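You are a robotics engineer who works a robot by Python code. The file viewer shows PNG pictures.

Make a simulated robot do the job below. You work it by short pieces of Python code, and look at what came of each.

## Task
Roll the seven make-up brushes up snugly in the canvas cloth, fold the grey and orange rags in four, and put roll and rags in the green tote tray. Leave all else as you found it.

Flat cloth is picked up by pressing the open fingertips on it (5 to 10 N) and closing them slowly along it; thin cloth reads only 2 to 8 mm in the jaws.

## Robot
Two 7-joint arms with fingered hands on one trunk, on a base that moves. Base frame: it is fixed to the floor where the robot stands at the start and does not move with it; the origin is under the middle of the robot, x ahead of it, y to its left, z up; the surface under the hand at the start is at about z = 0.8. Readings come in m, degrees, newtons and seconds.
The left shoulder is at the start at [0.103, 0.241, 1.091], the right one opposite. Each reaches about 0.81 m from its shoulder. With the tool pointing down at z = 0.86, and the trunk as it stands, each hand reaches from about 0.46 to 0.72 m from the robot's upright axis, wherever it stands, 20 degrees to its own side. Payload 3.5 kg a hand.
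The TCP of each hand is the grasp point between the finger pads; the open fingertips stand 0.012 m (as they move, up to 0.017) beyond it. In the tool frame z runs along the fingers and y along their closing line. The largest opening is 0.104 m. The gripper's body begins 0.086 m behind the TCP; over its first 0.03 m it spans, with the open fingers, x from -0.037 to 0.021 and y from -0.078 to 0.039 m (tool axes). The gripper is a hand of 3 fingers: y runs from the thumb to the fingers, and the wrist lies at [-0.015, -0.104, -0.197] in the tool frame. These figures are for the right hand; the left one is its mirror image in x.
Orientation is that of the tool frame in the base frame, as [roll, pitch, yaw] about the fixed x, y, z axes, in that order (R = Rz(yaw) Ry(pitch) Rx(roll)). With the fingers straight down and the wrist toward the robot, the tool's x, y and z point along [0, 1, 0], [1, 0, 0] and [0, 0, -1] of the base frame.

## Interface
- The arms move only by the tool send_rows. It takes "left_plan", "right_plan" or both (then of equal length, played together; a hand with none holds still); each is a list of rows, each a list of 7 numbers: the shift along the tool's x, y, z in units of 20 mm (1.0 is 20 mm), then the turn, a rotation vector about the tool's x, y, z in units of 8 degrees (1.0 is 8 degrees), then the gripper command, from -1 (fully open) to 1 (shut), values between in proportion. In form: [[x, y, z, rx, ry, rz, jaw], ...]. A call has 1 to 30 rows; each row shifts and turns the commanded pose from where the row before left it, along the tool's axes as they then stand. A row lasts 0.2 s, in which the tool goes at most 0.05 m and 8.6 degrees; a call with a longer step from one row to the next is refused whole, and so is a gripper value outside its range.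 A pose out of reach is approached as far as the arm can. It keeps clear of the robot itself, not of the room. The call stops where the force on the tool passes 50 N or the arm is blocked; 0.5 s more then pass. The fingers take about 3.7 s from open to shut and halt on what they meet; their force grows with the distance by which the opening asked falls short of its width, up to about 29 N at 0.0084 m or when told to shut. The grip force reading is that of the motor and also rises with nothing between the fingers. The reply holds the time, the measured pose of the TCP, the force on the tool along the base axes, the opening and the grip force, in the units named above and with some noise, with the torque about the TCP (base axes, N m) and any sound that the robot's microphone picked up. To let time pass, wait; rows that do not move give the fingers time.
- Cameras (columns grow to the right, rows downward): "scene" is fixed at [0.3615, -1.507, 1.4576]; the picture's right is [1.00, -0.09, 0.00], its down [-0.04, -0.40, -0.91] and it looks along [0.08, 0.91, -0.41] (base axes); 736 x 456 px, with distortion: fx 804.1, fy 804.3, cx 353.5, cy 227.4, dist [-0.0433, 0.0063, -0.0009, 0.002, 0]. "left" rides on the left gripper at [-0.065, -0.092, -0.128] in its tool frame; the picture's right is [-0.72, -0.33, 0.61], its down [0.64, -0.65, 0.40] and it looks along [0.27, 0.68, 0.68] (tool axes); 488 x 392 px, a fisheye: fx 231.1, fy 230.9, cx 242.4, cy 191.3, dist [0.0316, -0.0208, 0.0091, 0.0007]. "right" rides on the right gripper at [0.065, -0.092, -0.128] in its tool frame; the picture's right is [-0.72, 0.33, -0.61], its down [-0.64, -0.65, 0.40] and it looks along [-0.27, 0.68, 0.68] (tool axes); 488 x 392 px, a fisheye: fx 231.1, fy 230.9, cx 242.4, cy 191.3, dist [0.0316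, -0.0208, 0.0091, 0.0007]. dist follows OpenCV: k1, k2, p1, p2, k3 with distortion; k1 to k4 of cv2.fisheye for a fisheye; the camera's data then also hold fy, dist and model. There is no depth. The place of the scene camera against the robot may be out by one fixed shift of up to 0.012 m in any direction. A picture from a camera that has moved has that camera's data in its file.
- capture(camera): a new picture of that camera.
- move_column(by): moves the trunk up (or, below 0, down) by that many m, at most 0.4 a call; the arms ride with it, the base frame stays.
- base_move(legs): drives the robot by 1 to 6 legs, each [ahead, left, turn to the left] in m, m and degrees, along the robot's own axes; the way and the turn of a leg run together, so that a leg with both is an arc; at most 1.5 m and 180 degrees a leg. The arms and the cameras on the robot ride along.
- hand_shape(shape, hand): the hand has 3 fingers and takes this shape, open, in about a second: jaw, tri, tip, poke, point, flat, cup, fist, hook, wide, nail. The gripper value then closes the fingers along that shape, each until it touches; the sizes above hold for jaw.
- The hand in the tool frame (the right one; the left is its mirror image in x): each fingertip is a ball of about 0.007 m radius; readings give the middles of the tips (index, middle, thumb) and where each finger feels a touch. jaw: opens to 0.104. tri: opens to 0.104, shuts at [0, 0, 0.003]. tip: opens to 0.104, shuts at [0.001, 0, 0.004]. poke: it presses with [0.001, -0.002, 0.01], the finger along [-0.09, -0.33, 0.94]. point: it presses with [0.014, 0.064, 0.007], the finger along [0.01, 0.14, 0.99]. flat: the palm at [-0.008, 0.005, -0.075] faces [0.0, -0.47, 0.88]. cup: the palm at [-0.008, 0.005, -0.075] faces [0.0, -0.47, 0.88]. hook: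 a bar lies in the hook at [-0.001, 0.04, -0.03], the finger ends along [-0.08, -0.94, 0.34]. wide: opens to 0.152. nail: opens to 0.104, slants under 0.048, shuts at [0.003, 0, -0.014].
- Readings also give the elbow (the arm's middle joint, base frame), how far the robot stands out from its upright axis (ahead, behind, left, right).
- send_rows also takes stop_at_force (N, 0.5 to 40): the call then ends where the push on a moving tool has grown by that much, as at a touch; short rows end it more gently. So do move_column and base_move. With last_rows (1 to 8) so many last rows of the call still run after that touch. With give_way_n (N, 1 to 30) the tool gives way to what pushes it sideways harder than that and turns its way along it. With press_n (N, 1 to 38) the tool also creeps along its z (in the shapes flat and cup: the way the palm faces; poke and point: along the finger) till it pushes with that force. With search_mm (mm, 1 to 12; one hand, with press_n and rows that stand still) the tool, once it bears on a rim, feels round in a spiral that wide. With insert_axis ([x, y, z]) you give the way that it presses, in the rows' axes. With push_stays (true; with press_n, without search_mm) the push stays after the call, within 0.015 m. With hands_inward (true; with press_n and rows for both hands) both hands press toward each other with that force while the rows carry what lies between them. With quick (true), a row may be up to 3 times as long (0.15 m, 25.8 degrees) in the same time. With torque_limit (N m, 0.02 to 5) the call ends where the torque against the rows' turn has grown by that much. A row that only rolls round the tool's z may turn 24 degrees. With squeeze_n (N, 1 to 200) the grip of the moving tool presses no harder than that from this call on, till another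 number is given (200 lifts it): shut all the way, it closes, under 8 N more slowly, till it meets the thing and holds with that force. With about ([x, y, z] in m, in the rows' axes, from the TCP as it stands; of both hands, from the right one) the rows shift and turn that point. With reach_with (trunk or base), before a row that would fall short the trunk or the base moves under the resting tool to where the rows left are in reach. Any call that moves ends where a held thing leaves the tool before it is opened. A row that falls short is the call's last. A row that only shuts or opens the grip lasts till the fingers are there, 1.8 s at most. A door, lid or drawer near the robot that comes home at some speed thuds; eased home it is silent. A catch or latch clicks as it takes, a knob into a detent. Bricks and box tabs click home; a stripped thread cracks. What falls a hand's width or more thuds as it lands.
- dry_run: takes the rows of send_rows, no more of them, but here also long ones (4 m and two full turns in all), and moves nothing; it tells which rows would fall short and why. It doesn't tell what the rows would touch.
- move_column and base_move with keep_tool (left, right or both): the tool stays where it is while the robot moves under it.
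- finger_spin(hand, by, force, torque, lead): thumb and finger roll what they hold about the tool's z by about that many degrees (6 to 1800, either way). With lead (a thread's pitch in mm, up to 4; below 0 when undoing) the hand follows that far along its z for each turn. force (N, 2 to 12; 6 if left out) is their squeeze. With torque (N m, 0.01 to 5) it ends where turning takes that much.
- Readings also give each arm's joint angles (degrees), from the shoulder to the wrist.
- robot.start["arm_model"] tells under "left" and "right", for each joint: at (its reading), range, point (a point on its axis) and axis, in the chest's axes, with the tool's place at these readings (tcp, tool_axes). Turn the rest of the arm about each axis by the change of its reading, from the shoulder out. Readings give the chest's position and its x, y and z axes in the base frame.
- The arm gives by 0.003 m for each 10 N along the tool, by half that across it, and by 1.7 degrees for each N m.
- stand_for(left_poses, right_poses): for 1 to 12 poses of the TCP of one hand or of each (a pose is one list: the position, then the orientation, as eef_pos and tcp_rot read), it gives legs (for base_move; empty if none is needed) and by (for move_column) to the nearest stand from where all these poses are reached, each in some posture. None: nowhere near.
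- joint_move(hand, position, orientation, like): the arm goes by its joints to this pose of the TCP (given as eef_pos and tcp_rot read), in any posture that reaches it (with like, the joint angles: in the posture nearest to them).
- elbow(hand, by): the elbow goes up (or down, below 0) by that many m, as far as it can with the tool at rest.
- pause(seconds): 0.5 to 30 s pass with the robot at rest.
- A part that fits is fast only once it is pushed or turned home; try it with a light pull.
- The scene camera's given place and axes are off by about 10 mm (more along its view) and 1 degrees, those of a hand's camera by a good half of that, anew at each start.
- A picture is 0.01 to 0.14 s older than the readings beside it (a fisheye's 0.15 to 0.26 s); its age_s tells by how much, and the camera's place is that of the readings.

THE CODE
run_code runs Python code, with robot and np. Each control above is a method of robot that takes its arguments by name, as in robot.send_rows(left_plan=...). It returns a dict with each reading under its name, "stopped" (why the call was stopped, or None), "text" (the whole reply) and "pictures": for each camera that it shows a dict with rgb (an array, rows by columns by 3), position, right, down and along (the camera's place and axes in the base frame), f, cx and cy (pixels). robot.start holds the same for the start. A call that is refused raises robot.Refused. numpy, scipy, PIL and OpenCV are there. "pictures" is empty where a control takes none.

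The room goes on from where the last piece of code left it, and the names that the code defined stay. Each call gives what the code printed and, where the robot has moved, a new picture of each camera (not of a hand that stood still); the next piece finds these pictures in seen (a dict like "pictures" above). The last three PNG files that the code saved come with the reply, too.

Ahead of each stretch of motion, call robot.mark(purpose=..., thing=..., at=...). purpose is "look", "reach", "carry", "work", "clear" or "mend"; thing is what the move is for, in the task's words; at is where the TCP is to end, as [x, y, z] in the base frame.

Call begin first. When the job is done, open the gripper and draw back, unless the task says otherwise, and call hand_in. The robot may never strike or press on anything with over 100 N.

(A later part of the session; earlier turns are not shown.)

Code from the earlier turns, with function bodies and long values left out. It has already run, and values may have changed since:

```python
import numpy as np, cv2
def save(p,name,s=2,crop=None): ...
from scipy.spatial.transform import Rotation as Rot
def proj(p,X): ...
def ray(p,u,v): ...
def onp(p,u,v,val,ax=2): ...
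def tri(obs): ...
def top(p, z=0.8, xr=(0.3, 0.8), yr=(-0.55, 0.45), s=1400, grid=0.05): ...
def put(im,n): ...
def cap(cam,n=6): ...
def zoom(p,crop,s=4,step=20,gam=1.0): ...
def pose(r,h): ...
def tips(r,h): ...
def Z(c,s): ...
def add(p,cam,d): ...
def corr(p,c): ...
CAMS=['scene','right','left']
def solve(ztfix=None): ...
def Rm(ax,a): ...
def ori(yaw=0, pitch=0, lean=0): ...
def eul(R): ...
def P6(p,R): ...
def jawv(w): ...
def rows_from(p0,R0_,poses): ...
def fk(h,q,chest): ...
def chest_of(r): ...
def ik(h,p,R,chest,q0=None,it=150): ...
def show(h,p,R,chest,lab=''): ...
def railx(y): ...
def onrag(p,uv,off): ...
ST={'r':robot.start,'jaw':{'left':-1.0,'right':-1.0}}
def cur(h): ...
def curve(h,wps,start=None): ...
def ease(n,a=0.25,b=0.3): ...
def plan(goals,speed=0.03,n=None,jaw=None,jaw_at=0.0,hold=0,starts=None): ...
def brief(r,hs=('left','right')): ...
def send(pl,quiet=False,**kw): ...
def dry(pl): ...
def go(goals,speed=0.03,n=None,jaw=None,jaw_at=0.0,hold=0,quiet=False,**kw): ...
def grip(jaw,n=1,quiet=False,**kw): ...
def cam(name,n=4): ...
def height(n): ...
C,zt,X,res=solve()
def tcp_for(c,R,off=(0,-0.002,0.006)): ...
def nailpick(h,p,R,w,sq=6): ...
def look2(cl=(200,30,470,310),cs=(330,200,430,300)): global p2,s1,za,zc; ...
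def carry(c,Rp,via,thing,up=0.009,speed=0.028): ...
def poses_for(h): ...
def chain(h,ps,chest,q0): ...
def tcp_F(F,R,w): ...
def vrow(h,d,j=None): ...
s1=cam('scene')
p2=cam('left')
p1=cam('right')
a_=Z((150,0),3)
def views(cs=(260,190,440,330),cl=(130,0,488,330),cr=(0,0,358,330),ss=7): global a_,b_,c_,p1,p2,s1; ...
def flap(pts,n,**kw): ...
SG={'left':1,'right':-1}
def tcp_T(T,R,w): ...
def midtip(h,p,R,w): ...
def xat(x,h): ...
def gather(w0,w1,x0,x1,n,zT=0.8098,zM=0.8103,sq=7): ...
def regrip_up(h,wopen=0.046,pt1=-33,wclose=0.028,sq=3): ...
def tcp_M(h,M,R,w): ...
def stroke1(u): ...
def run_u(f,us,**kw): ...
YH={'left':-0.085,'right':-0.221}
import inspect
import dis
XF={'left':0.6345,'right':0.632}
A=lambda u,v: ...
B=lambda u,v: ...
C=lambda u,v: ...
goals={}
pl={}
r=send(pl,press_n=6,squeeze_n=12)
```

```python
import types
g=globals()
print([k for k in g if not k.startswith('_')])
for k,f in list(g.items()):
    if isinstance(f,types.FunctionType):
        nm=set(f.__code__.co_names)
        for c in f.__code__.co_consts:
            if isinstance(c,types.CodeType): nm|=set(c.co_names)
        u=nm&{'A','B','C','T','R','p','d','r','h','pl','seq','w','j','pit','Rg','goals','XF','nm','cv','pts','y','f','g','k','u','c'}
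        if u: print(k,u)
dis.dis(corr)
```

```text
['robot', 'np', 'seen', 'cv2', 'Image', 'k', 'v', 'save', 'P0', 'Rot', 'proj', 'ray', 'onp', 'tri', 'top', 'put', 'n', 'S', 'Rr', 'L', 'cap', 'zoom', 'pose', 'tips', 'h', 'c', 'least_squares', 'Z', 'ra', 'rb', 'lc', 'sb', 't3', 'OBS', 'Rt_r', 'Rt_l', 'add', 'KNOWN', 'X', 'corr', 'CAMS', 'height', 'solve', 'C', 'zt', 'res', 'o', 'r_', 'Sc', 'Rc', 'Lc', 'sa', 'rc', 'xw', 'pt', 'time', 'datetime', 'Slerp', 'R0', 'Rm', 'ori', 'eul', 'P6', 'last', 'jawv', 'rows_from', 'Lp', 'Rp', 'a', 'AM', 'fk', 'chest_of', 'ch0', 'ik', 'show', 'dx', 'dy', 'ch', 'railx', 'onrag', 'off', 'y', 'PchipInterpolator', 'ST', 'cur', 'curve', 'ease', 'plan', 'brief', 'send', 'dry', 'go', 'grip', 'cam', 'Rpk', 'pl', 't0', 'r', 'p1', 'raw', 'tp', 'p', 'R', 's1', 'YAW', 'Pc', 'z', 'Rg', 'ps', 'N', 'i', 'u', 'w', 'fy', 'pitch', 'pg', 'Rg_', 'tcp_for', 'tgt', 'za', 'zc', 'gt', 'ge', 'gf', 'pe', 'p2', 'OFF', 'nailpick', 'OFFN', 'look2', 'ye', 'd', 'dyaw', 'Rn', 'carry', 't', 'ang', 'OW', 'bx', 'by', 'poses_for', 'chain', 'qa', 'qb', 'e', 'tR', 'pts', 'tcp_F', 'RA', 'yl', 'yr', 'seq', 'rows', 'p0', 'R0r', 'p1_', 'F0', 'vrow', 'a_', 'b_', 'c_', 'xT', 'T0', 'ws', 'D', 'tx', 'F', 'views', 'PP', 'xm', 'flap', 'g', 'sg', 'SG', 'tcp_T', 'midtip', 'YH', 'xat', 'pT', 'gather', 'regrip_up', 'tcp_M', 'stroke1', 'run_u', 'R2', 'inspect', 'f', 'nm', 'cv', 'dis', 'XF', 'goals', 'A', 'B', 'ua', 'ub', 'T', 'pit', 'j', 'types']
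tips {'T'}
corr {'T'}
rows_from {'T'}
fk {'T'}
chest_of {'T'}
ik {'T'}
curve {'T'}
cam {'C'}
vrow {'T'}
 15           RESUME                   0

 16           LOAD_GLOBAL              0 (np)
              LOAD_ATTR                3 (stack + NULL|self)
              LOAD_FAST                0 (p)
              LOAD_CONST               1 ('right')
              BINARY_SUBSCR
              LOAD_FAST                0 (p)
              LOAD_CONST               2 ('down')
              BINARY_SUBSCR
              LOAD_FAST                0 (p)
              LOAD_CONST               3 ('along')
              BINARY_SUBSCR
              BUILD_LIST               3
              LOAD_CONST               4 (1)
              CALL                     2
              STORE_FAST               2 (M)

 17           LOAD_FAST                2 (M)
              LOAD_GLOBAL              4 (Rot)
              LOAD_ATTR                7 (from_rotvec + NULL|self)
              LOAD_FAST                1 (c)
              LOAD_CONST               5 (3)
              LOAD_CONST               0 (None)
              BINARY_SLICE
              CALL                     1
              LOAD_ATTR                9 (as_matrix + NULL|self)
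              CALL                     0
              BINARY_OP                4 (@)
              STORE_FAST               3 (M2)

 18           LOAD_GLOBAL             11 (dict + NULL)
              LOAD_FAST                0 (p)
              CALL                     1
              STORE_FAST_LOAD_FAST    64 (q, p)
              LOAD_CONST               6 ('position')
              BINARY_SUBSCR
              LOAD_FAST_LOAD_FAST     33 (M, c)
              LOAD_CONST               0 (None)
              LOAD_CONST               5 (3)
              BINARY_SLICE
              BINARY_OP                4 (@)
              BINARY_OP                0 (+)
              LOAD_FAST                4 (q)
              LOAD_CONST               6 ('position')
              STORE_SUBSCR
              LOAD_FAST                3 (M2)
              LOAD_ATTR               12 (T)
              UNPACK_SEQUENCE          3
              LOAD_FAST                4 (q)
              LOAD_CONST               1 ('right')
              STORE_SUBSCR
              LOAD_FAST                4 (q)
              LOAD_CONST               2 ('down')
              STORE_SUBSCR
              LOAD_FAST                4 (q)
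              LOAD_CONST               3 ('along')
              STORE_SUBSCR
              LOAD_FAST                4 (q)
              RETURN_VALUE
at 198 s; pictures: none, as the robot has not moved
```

```python
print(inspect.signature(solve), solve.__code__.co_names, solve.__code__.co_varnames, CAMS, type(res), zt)
out=solve()
print(type(out),len(out))
print(out[0] if isinstance(out,tuple) else out)
rs=robot.start['pictures']['scene']
M=np.stack([rs['right'],rs['down'],rs['along']],1); M2=np.stack([s1['right'],s1['down'],s1['along']],1)
print(M.T@(s1['position']-np.array(rs['position'])), Rot.from_matrix(M.T@M2).as_rotvec())
```

```text
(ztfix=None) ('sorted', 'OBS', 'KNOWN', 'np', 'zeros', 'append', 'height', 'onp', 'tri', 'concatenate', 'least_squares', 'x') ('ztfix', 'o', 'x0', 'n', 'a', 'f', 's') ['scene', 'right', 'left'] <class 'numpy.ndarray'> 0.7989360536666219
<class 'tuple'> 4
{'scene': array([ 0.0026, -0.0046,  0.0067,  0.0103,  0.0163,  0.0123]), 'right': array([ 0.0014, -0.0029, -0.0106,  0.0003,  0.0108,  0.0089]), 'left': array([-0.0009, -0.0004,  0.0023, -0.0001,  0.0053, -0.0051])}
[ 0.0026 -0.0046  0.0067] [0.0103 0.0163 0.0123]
at 198 s; pictures: none, as the robot has not moved
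```

```python
CAL=out[0]; C=CAL
def cam(name,n=4): return corr(cap(name,n),CAL[name])
views(cs=(310,200,450,310),ss=8)
r=ST['r']
for h in ['left','right']: print(tips(r,h), r[h+'_touch'], r[h+'_fingertips'])
```

```text
Traceback (most recent call last):
  File "code69", line 5, in <module>
    for h in ['left','right']: print(tips(r,h), r[h+'_touch'], r[h+'_fingertips'])
                                                ~^^^^^^^^^^^^
KeyError: 'left_touch'
at 199 s; pictures: a.png, b.png, c.png
```

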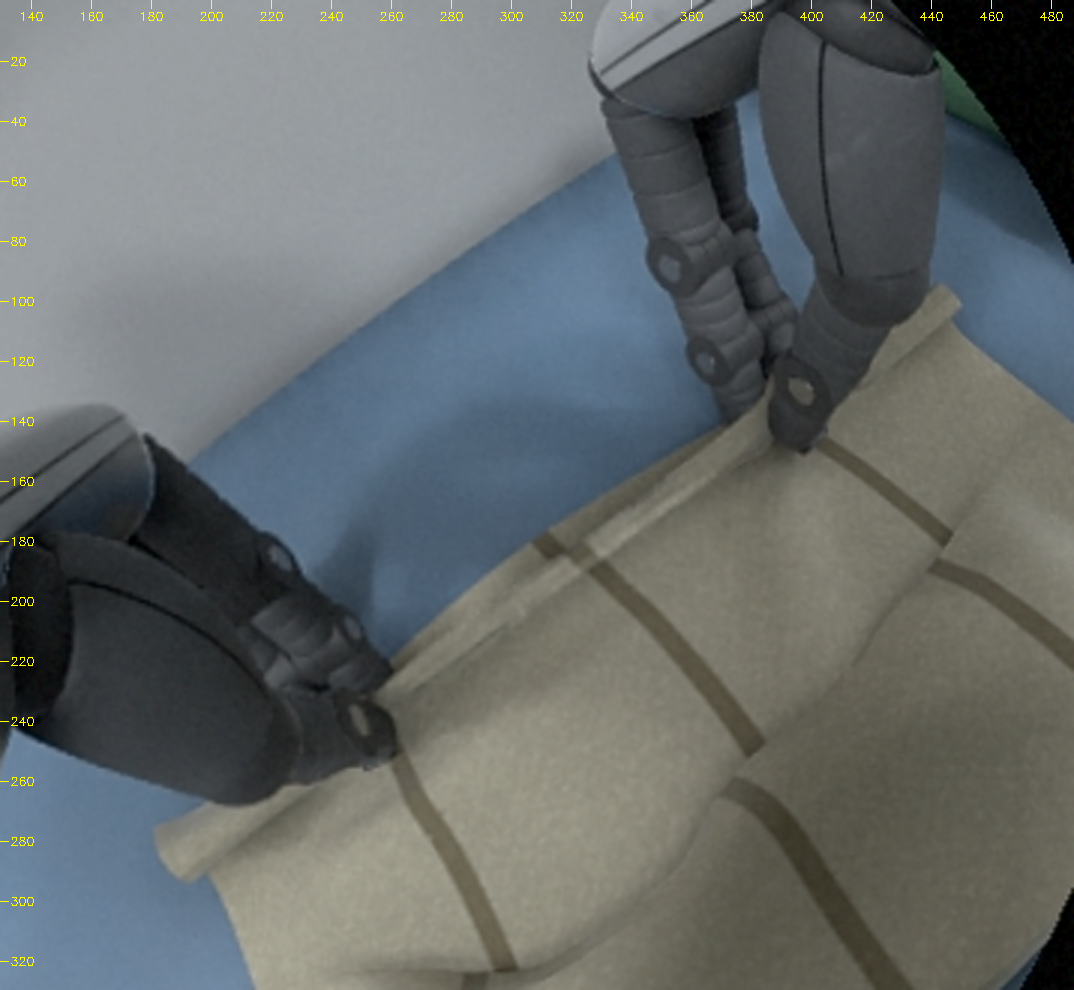

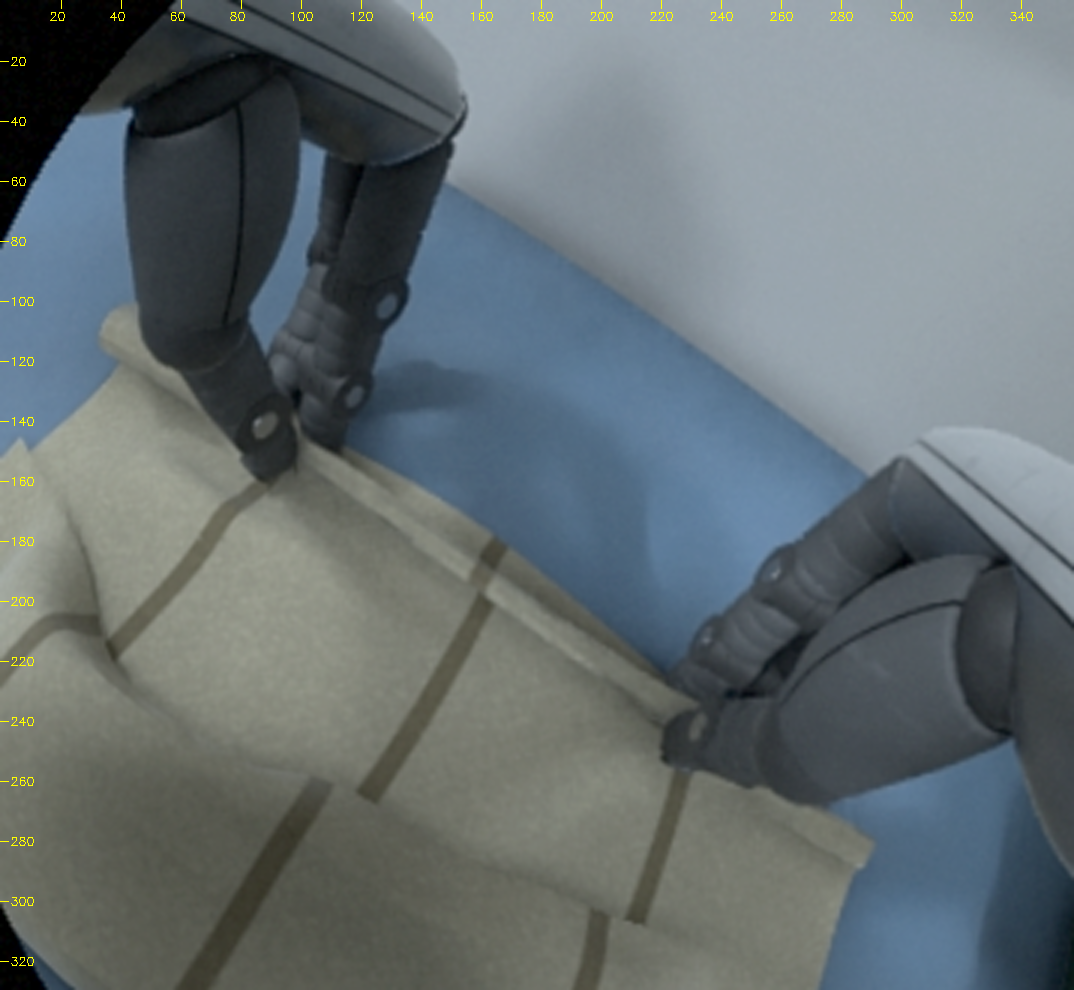

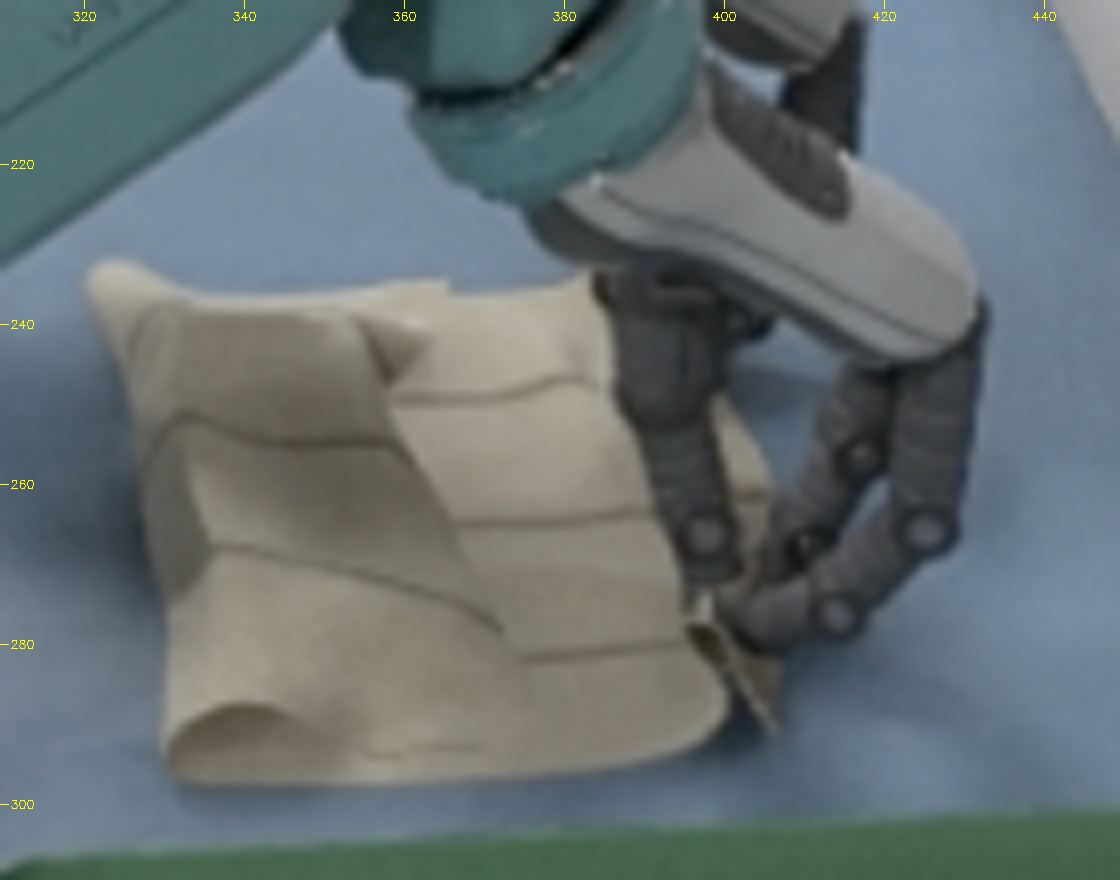

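```python
robot.mark(purpose='work',thing='canvas cloth, tail over the flap',at=[0.489,-0.153,0.843])
goals={}
for h,xc in [('left',0.528),('right',0.530)]:
    p,R=cur(h); g=[]
    r0=p[0]-xc
    for th,rad,pit in [(28,r0*0.99,3),(55,r0*0.98,-2),(85,r0*0.97,-8),(112,r0*0.97,-13)]:
        g.append((np.array([xc+rad*np.cos(np.radians(th)),YH[h],0.807+rad*np.sin(np.radians(th))]),ori(-2,pit,8*SG[h])))
    g.append((np.array([0.489,YH[h],0.845]),ori(-2,-15,8*SG[h])))
    goals[h]=g
pl=plan(goals,speed=0.012); print(len(pl['left_plan']))
d=dry(pl)
if 'every row' in d:
    send(pl); views(cs=(290,200,430,310),ss=8)
```

```text
16
16 rows: every row is in reach
left fingertips at the last pose, as now bent (base frame): [[0.493, -0.091, 0.84], [0.492, -0.074, 0.838], [0.481, -0.084, 0.837]]
right fingertips at the last pose, as now bent (base frame): [[0.493, -0.214, 0.84], [0.491, -0.232, 0.839], [0.482, -0.22, 0.836]]
t=202.4 stopped=None
 l p=[ 0.4885 -0.0848  0.8416] rot=[165.2, 8.1, 86.2] F=[0.8, -0.5, 1.1] open=0.0000 ff=12.4 q=[ 31  24 -55 116  -7 -75  63]
 r p=[ 0.4883 -0.2208  0.8416] rot=[165.0, -7.6, 89.9] F=[1.5, 2.1, 1.3] open=0.0000 ff=12.1 q=[ 25  23 -49 118 -10 -76  59]
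 extra {"left joints allow a turn about the tool's z of": [260.0, -70.0], "right joints allow a turn about the tool's z of": [60.0, -270.0]}
at 203 s; pictures: scene, right, left, a.png, b.png, c.png
```

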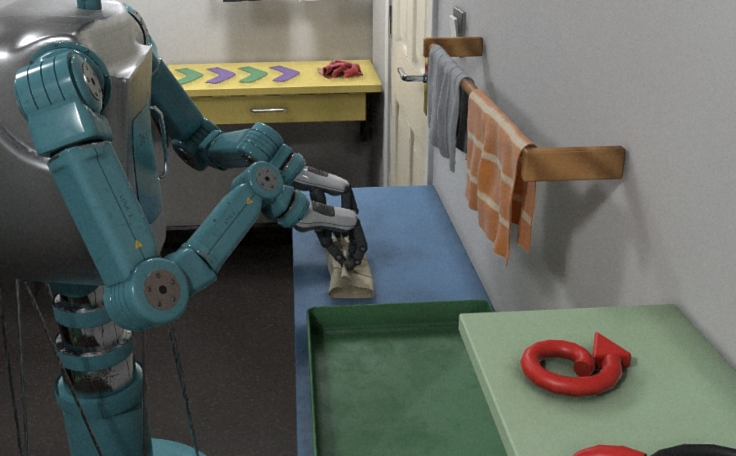

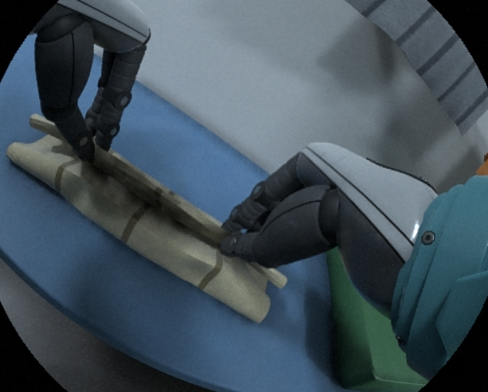

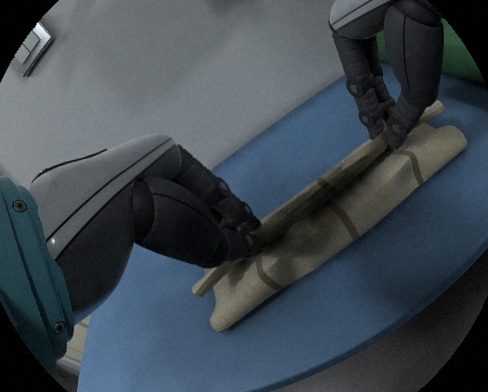

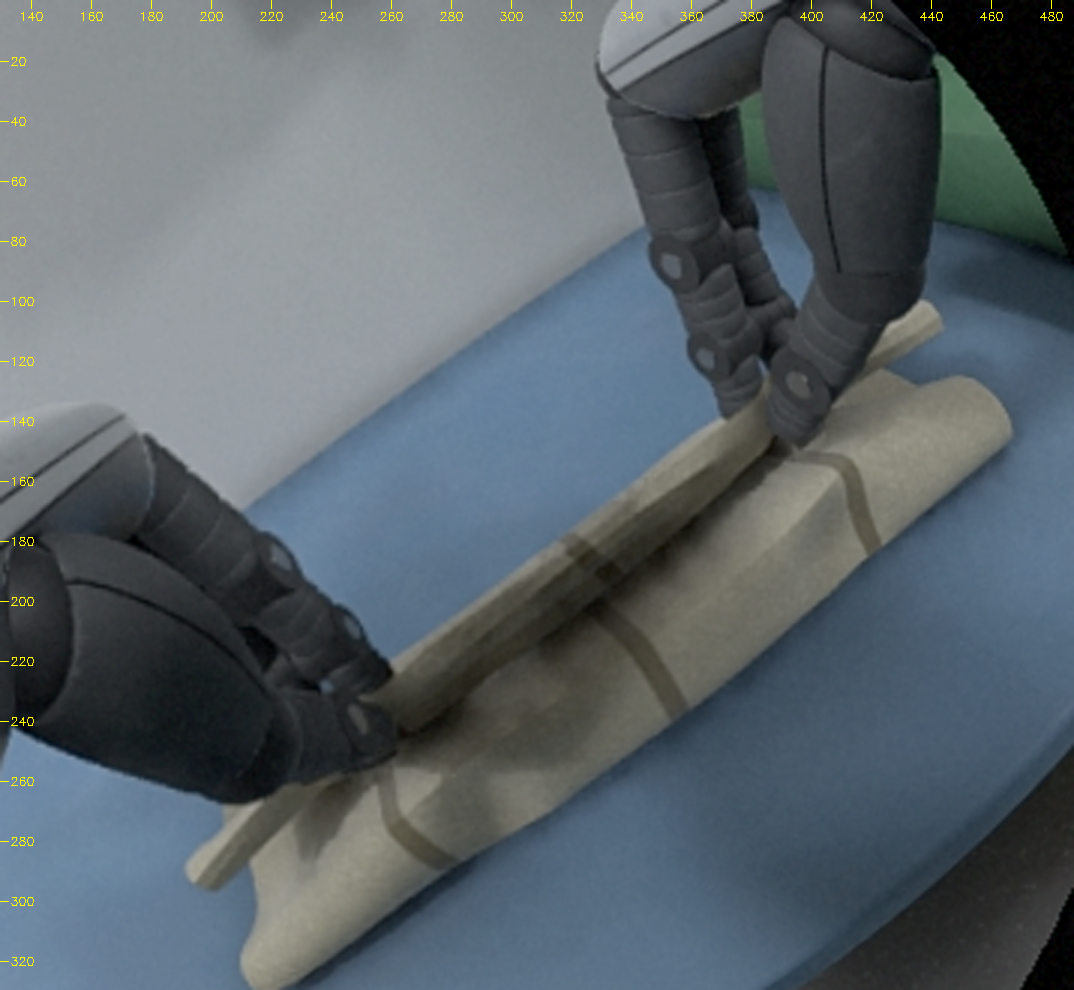

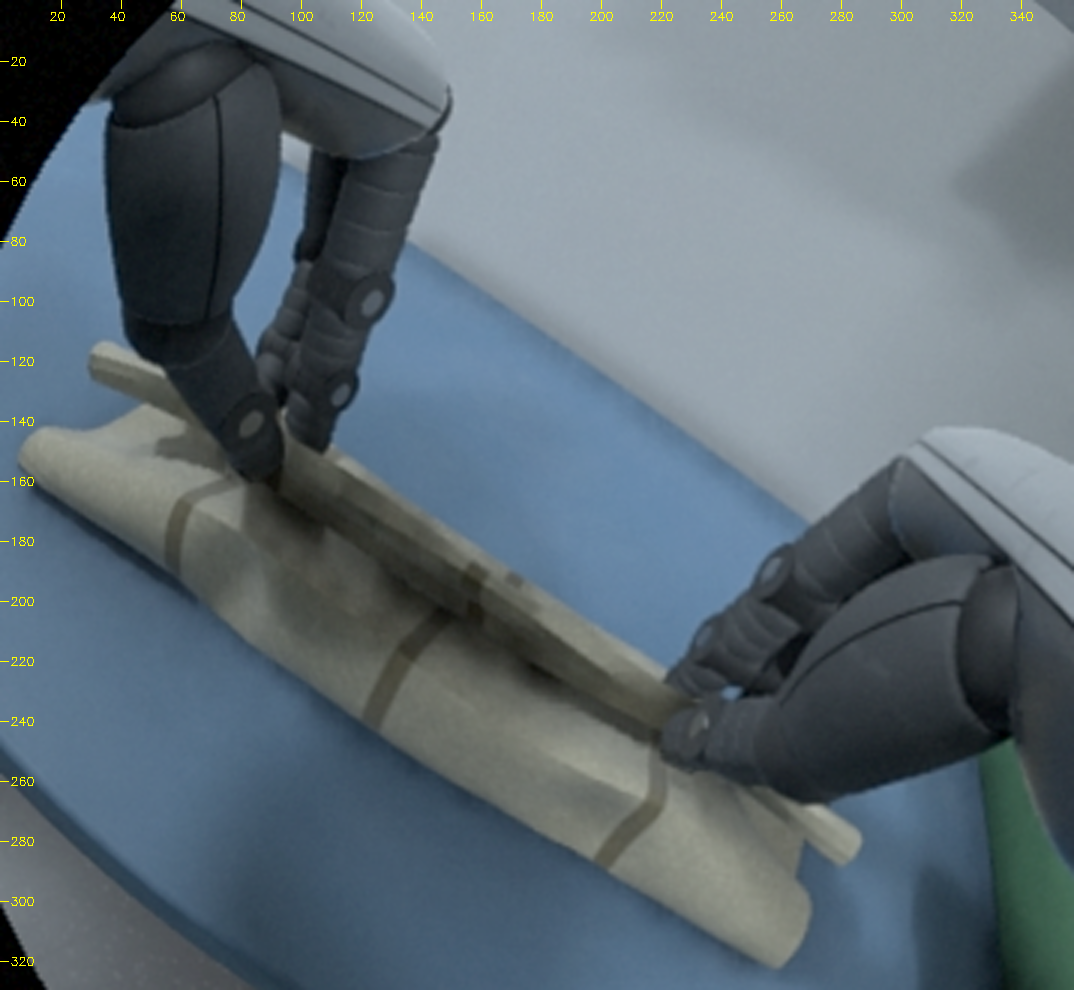

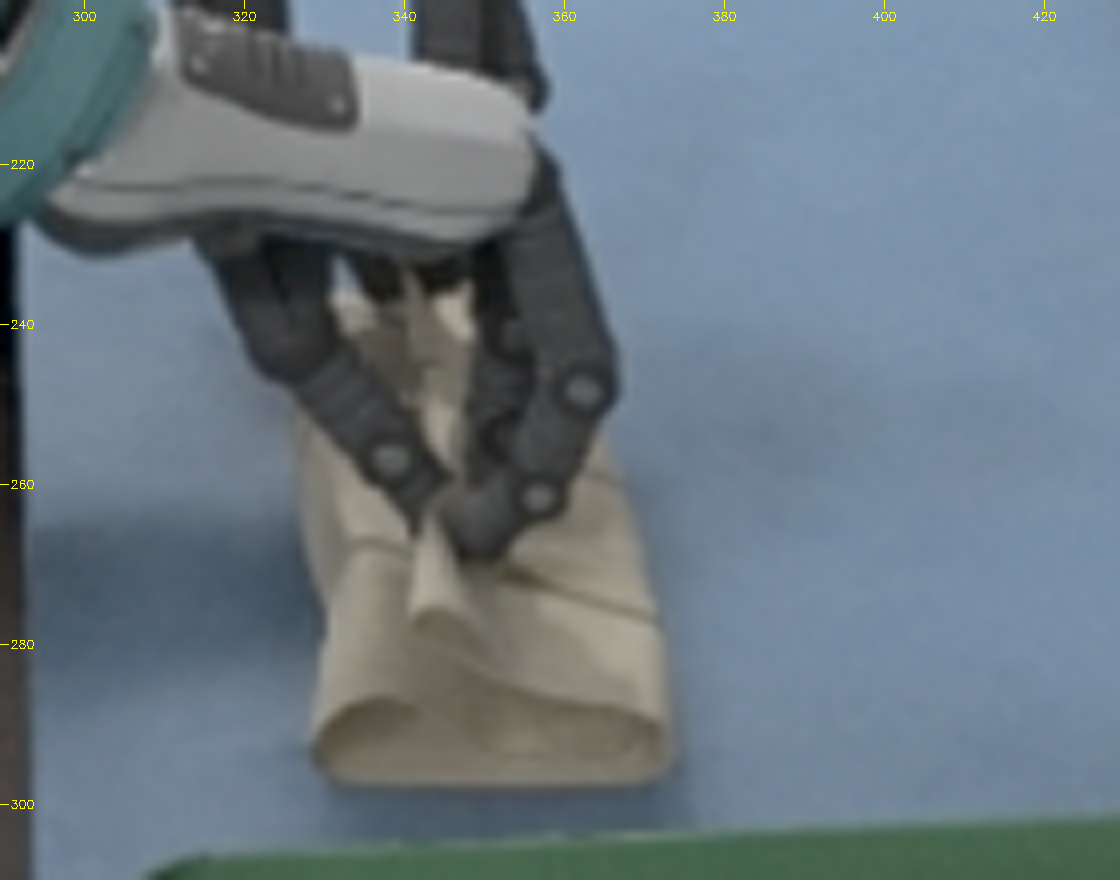

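```python
s1=cam('scene',16)
put(zoom(s1,(322,255,382,302),18,gam=1.3),'c.png')
cc=Z((322,255),18)
```

```text
at 203 s; pictures: c.png
```

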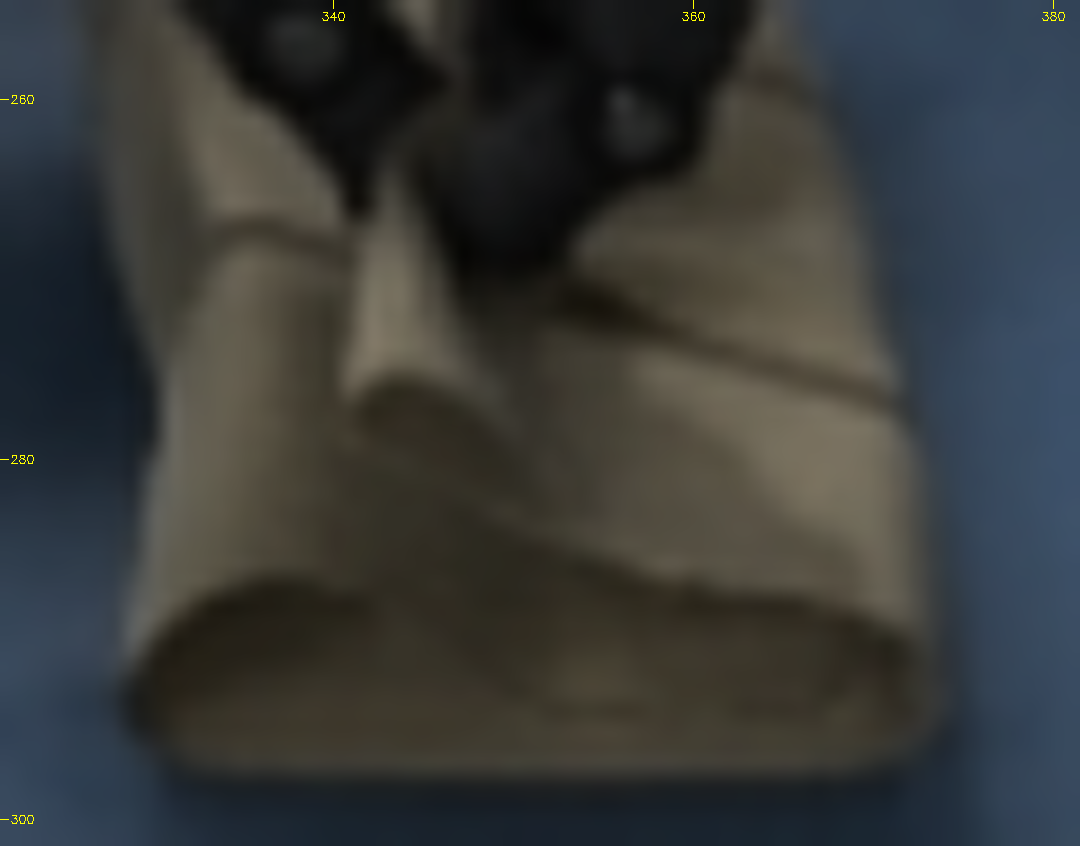

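```python
robot.mark(purpose='work',thing='canvas cloth, roll the flap under the brushes',at=[0.56,-0.153,0.832])
pl={h+'_plan':[vrow(h,-0.002,1)]+[[0,0,0,0,0,0,1]]*3 for h in ['left','right']}
print(pl['left_plan'][0], cur('left')[1]@np.array(pl['left_plan'][0][:3])*0.02)
r=send(pl,press_n=3.2,push_stays=True)
views(cs=(290,200,430,310),ss=8)
for h in ['left','right']: print(tips(r,h))
```

```text
Traceback (most recent call last):
  File "code72", line 2, in <module>
    pl={h+'_plan':[vrow(h,-0.002,1)]+[[0,0,0,0,0,0,1]]*3 for h in ['left','right']}
                   ~~~~^^^^^^^^^^^^
  File "code45", line 12, in vrow
    return [float(a) for a in cur(h)[1].T@np.array(d)/0.02]+[0,0,0,ST['jaw'][h] if j is None else j]
                              ~~~~~~~~~~~^~~~~~~~~~~~
ValueError: matmul: Input operand 1 does not have enough dimensions (has 0, gufunc core with signature (n?,k),(k,m?)->(n?,m?) requires 1)
at 203 s; pictures: none, as the robot has not moved
```

```python
pl={h+'_plan':[vrow(h,[0,0,-0.002],1)]+[[0,0,0,0,0,0,1]]*3 for h in ['left','right']}
r=send(pl,press_n=3.2,push_stays=True)
views(cs=(290,200,430,310),ss=8)
for h in ['left','right']: print(tips(r,h))
```

```text
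t=204.1 stopped=None
 l p=[ 0.4886 -0.0845  0.8385] rot=[165.3, 8.1, 86.2] F=[0.7, -0.6, 1.2] open=0.0000 ff=12.0 q=[ 31  24 -55 116  -7 -74  63]
 r p=[ 0.4894 -0.2204  0.8374] rot=[165.0, -7.7, 90.0] F=[0.5, 2.6, 0.7] open=0.0000 ff=12.1 q=[ 25  23 -49 118 -10 -75  60]
 extra {'left_mean force': [0.68, -0.47, 1.18], 'left_still pressing with': 3.2, 'right_mean force': [1.01, 2.32, 1.23], 'right_still pressing with': 3.2, "left joints allow a turn about the tool's z of": [260.0, -70.0], "right joints allow a turn about the tool's z of": [60.0, -270.0]}
[[ 0.4926 -0.0909  0.8367]
 [ 0.4922 -0.0741  0.834 ]
 [ 0.4817 -0.0848  0.8329]]
[[ 0.4938 -0.2132  0.8354]
 [ 0.4928 -0.2311  0.834 ]
 [ 0.4835 -0.2201  0.8317]]
at 204 s; pictures: scene, right, left, a.png, b.png, c.png
```

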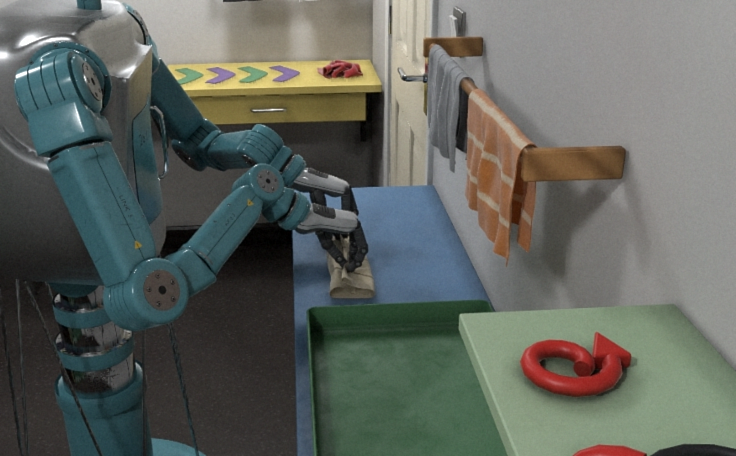

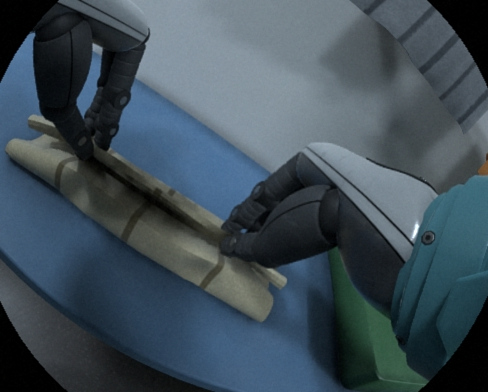

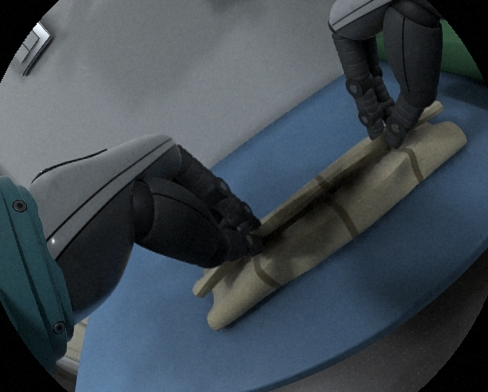

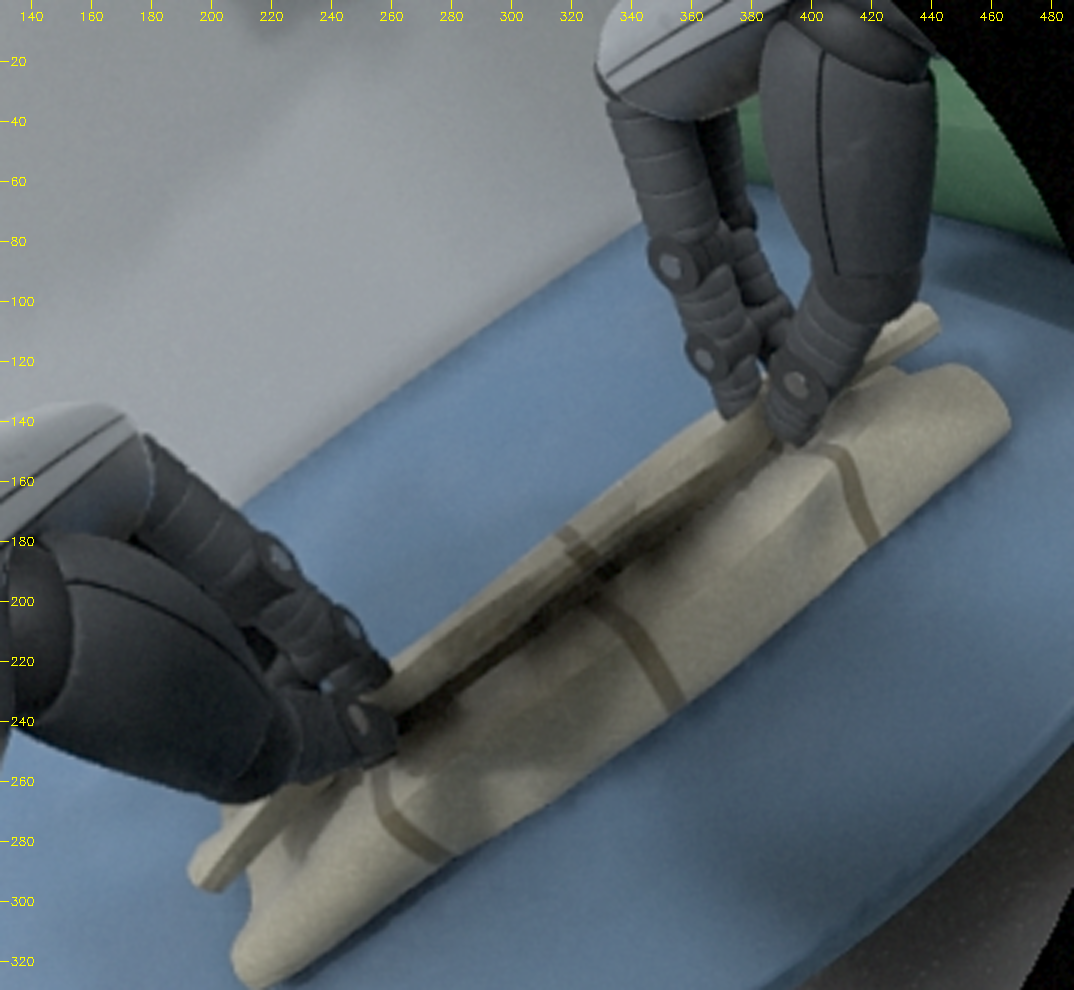

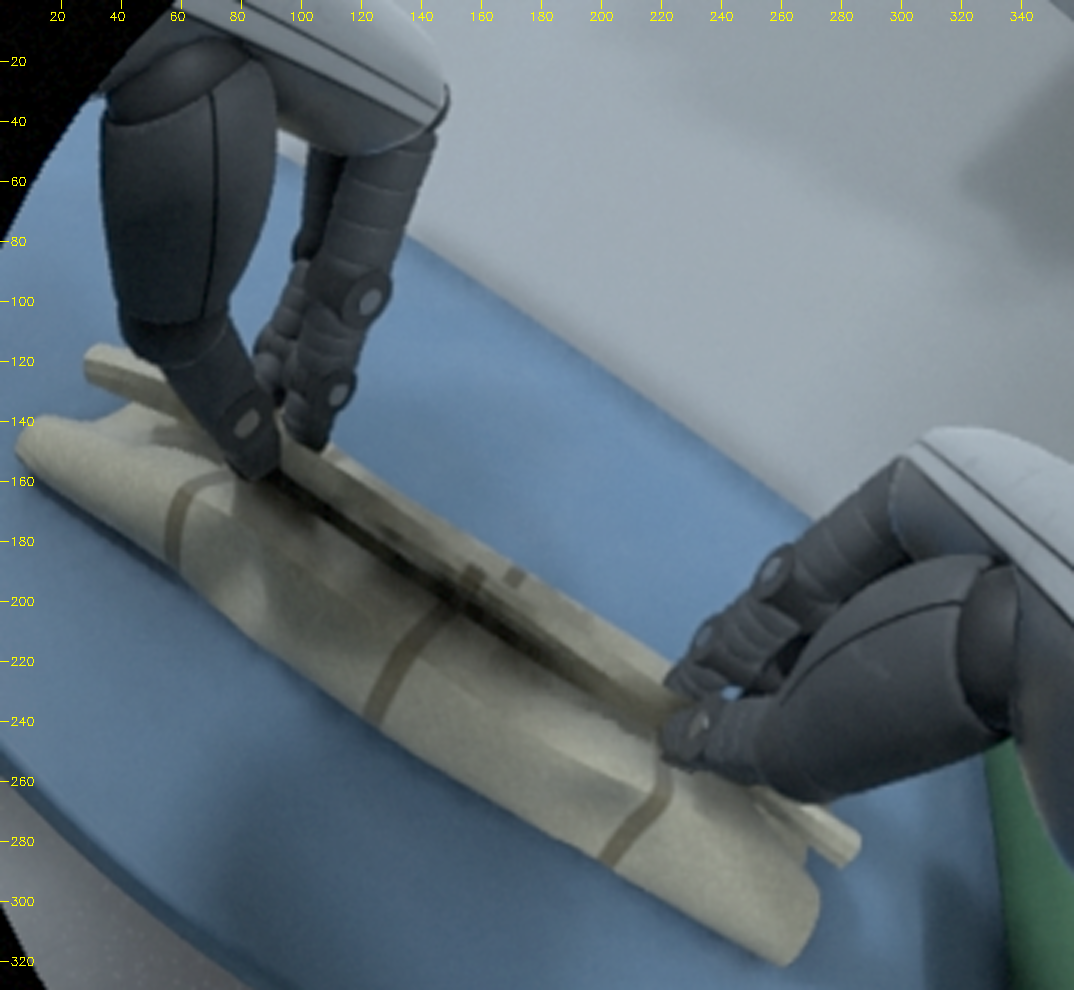

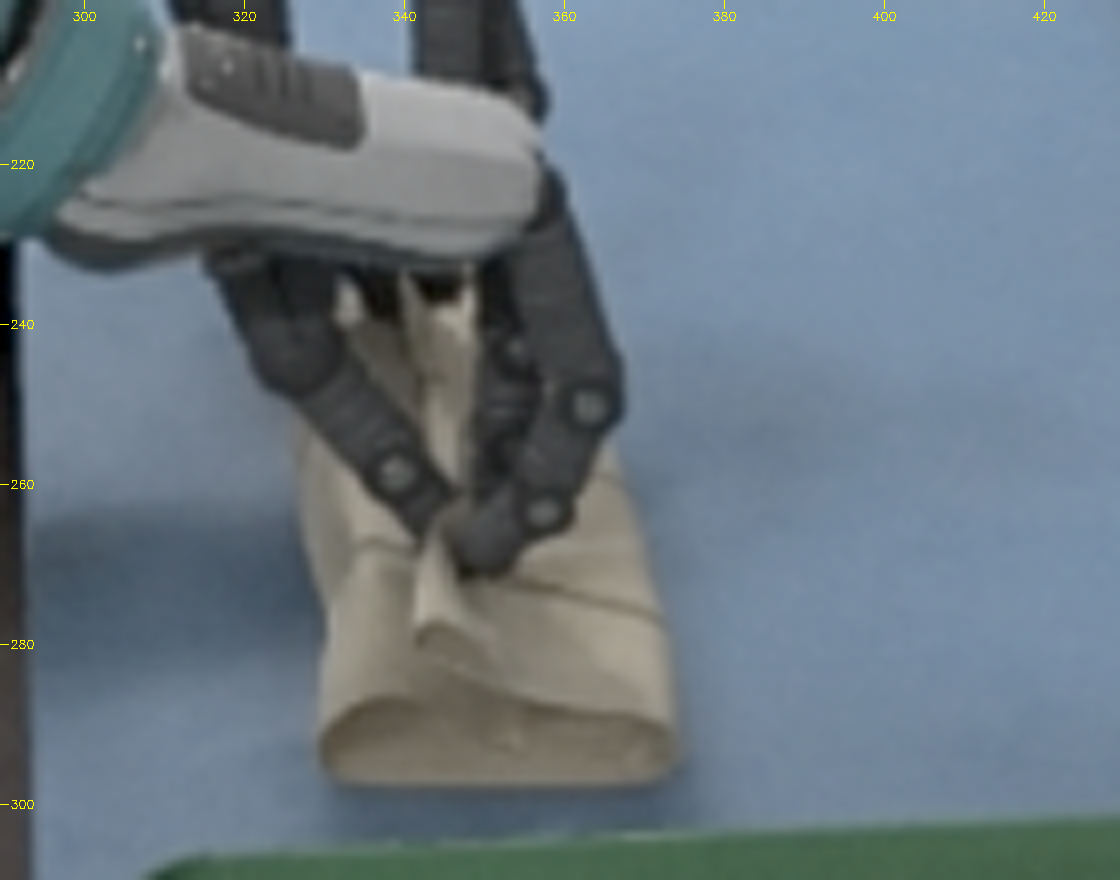

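```python
pl={'left_plan':[vrow('left',[0.0005,0,-0.0013],1)]*4,'right_plan':[vrow('right',[0.0005,0,-0.0017],1)]*4}
r=send(pl,stop_at_force=3)
for h in ['left','right']: print(tips(r,h))
if True:
    pl={h+'_plan':[vrow(h,[0.003,0,0],1)]+[vrow(h,[0.006,-0.0002,0],1)]*6 for h in ['left','right']}
    r=send(pl,press_n=3.0,push_stays=True)
    views(cs=(300,200,440,310),ss=8)
    for h in ['left','right']: print(tips(r,h))
```

```text
t=205.2 stopped=None
 l p=[ 0.491  -0.0852  0.8336] rot=[165.2, 8.1, 86.2] F=[0.6, 0.5, 1.1] open=0.0000 ff=12.2 q=[ 31  23 -55 115  -7 -73  63]
 r p=[ 0.4905 -0.2202  0.8302] rot=[165.0, -7.7, 90.0] F=[0.6, 1.5, 1.4] open=0.0000 ff=11.8 q=[ 25  23 -49 116 -11 -74  60]
 extra {"left joints allow a turn about the tool's z of": [80.0, -70.0], "right joints allow a turn about the tool's z of": [60.0, -270.0]}
[[ 0.495  -0.0916  0.8318]
 [ 0.4946 -0.0748  0.8291]
 [ 0.4841 -0.0855  0.828 ]]
[[ 0.4949 -0.213   0.8282]
 [ 0.4939 -0.2309  0.8268]
 [ 0.4846 -0.2199  0.8245]]
t=207.1 stopped=None
 l p=[ 0.5302 -0.0867  0.833 ] rot=[165.3, 8.1, 86.2] F=[0.3, 0.3, 1.3] open=0.0000 ff=12.2 q=[ 35  21 -54 107  -4 -69  61]
 r p=[ 0.5303 -0.222   0.8301] rot=[165.0, -7.7, 90.0] F=[0.1, 1.3, 1.5] open=0.0000 ff=12.2 q=[ 29  21 -47 109  -7 -70  58]
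 extra {'left_still pressing with': 3, 'right_still pressing with': 3, "left joints allow a turn about the tool's z of": [70.0, -80.0], "right joints allow a turn about the tool's z of": [70.0, -240.0]}
[[ 0.5342 -0.0931  0.8312]
 [ 0.5338 -0.0763  0.8285]
 [ 0.5233 -0.087   0.8274]]
[[ 0.5347 -0.2148  0.8281]
 [ 0.5337 -0.2327  0.8267]
 [ 0.5244 -0.2217  0.8244]]
at 208 s; pictures: scene, right, left, a.png, b.png, c.png
```

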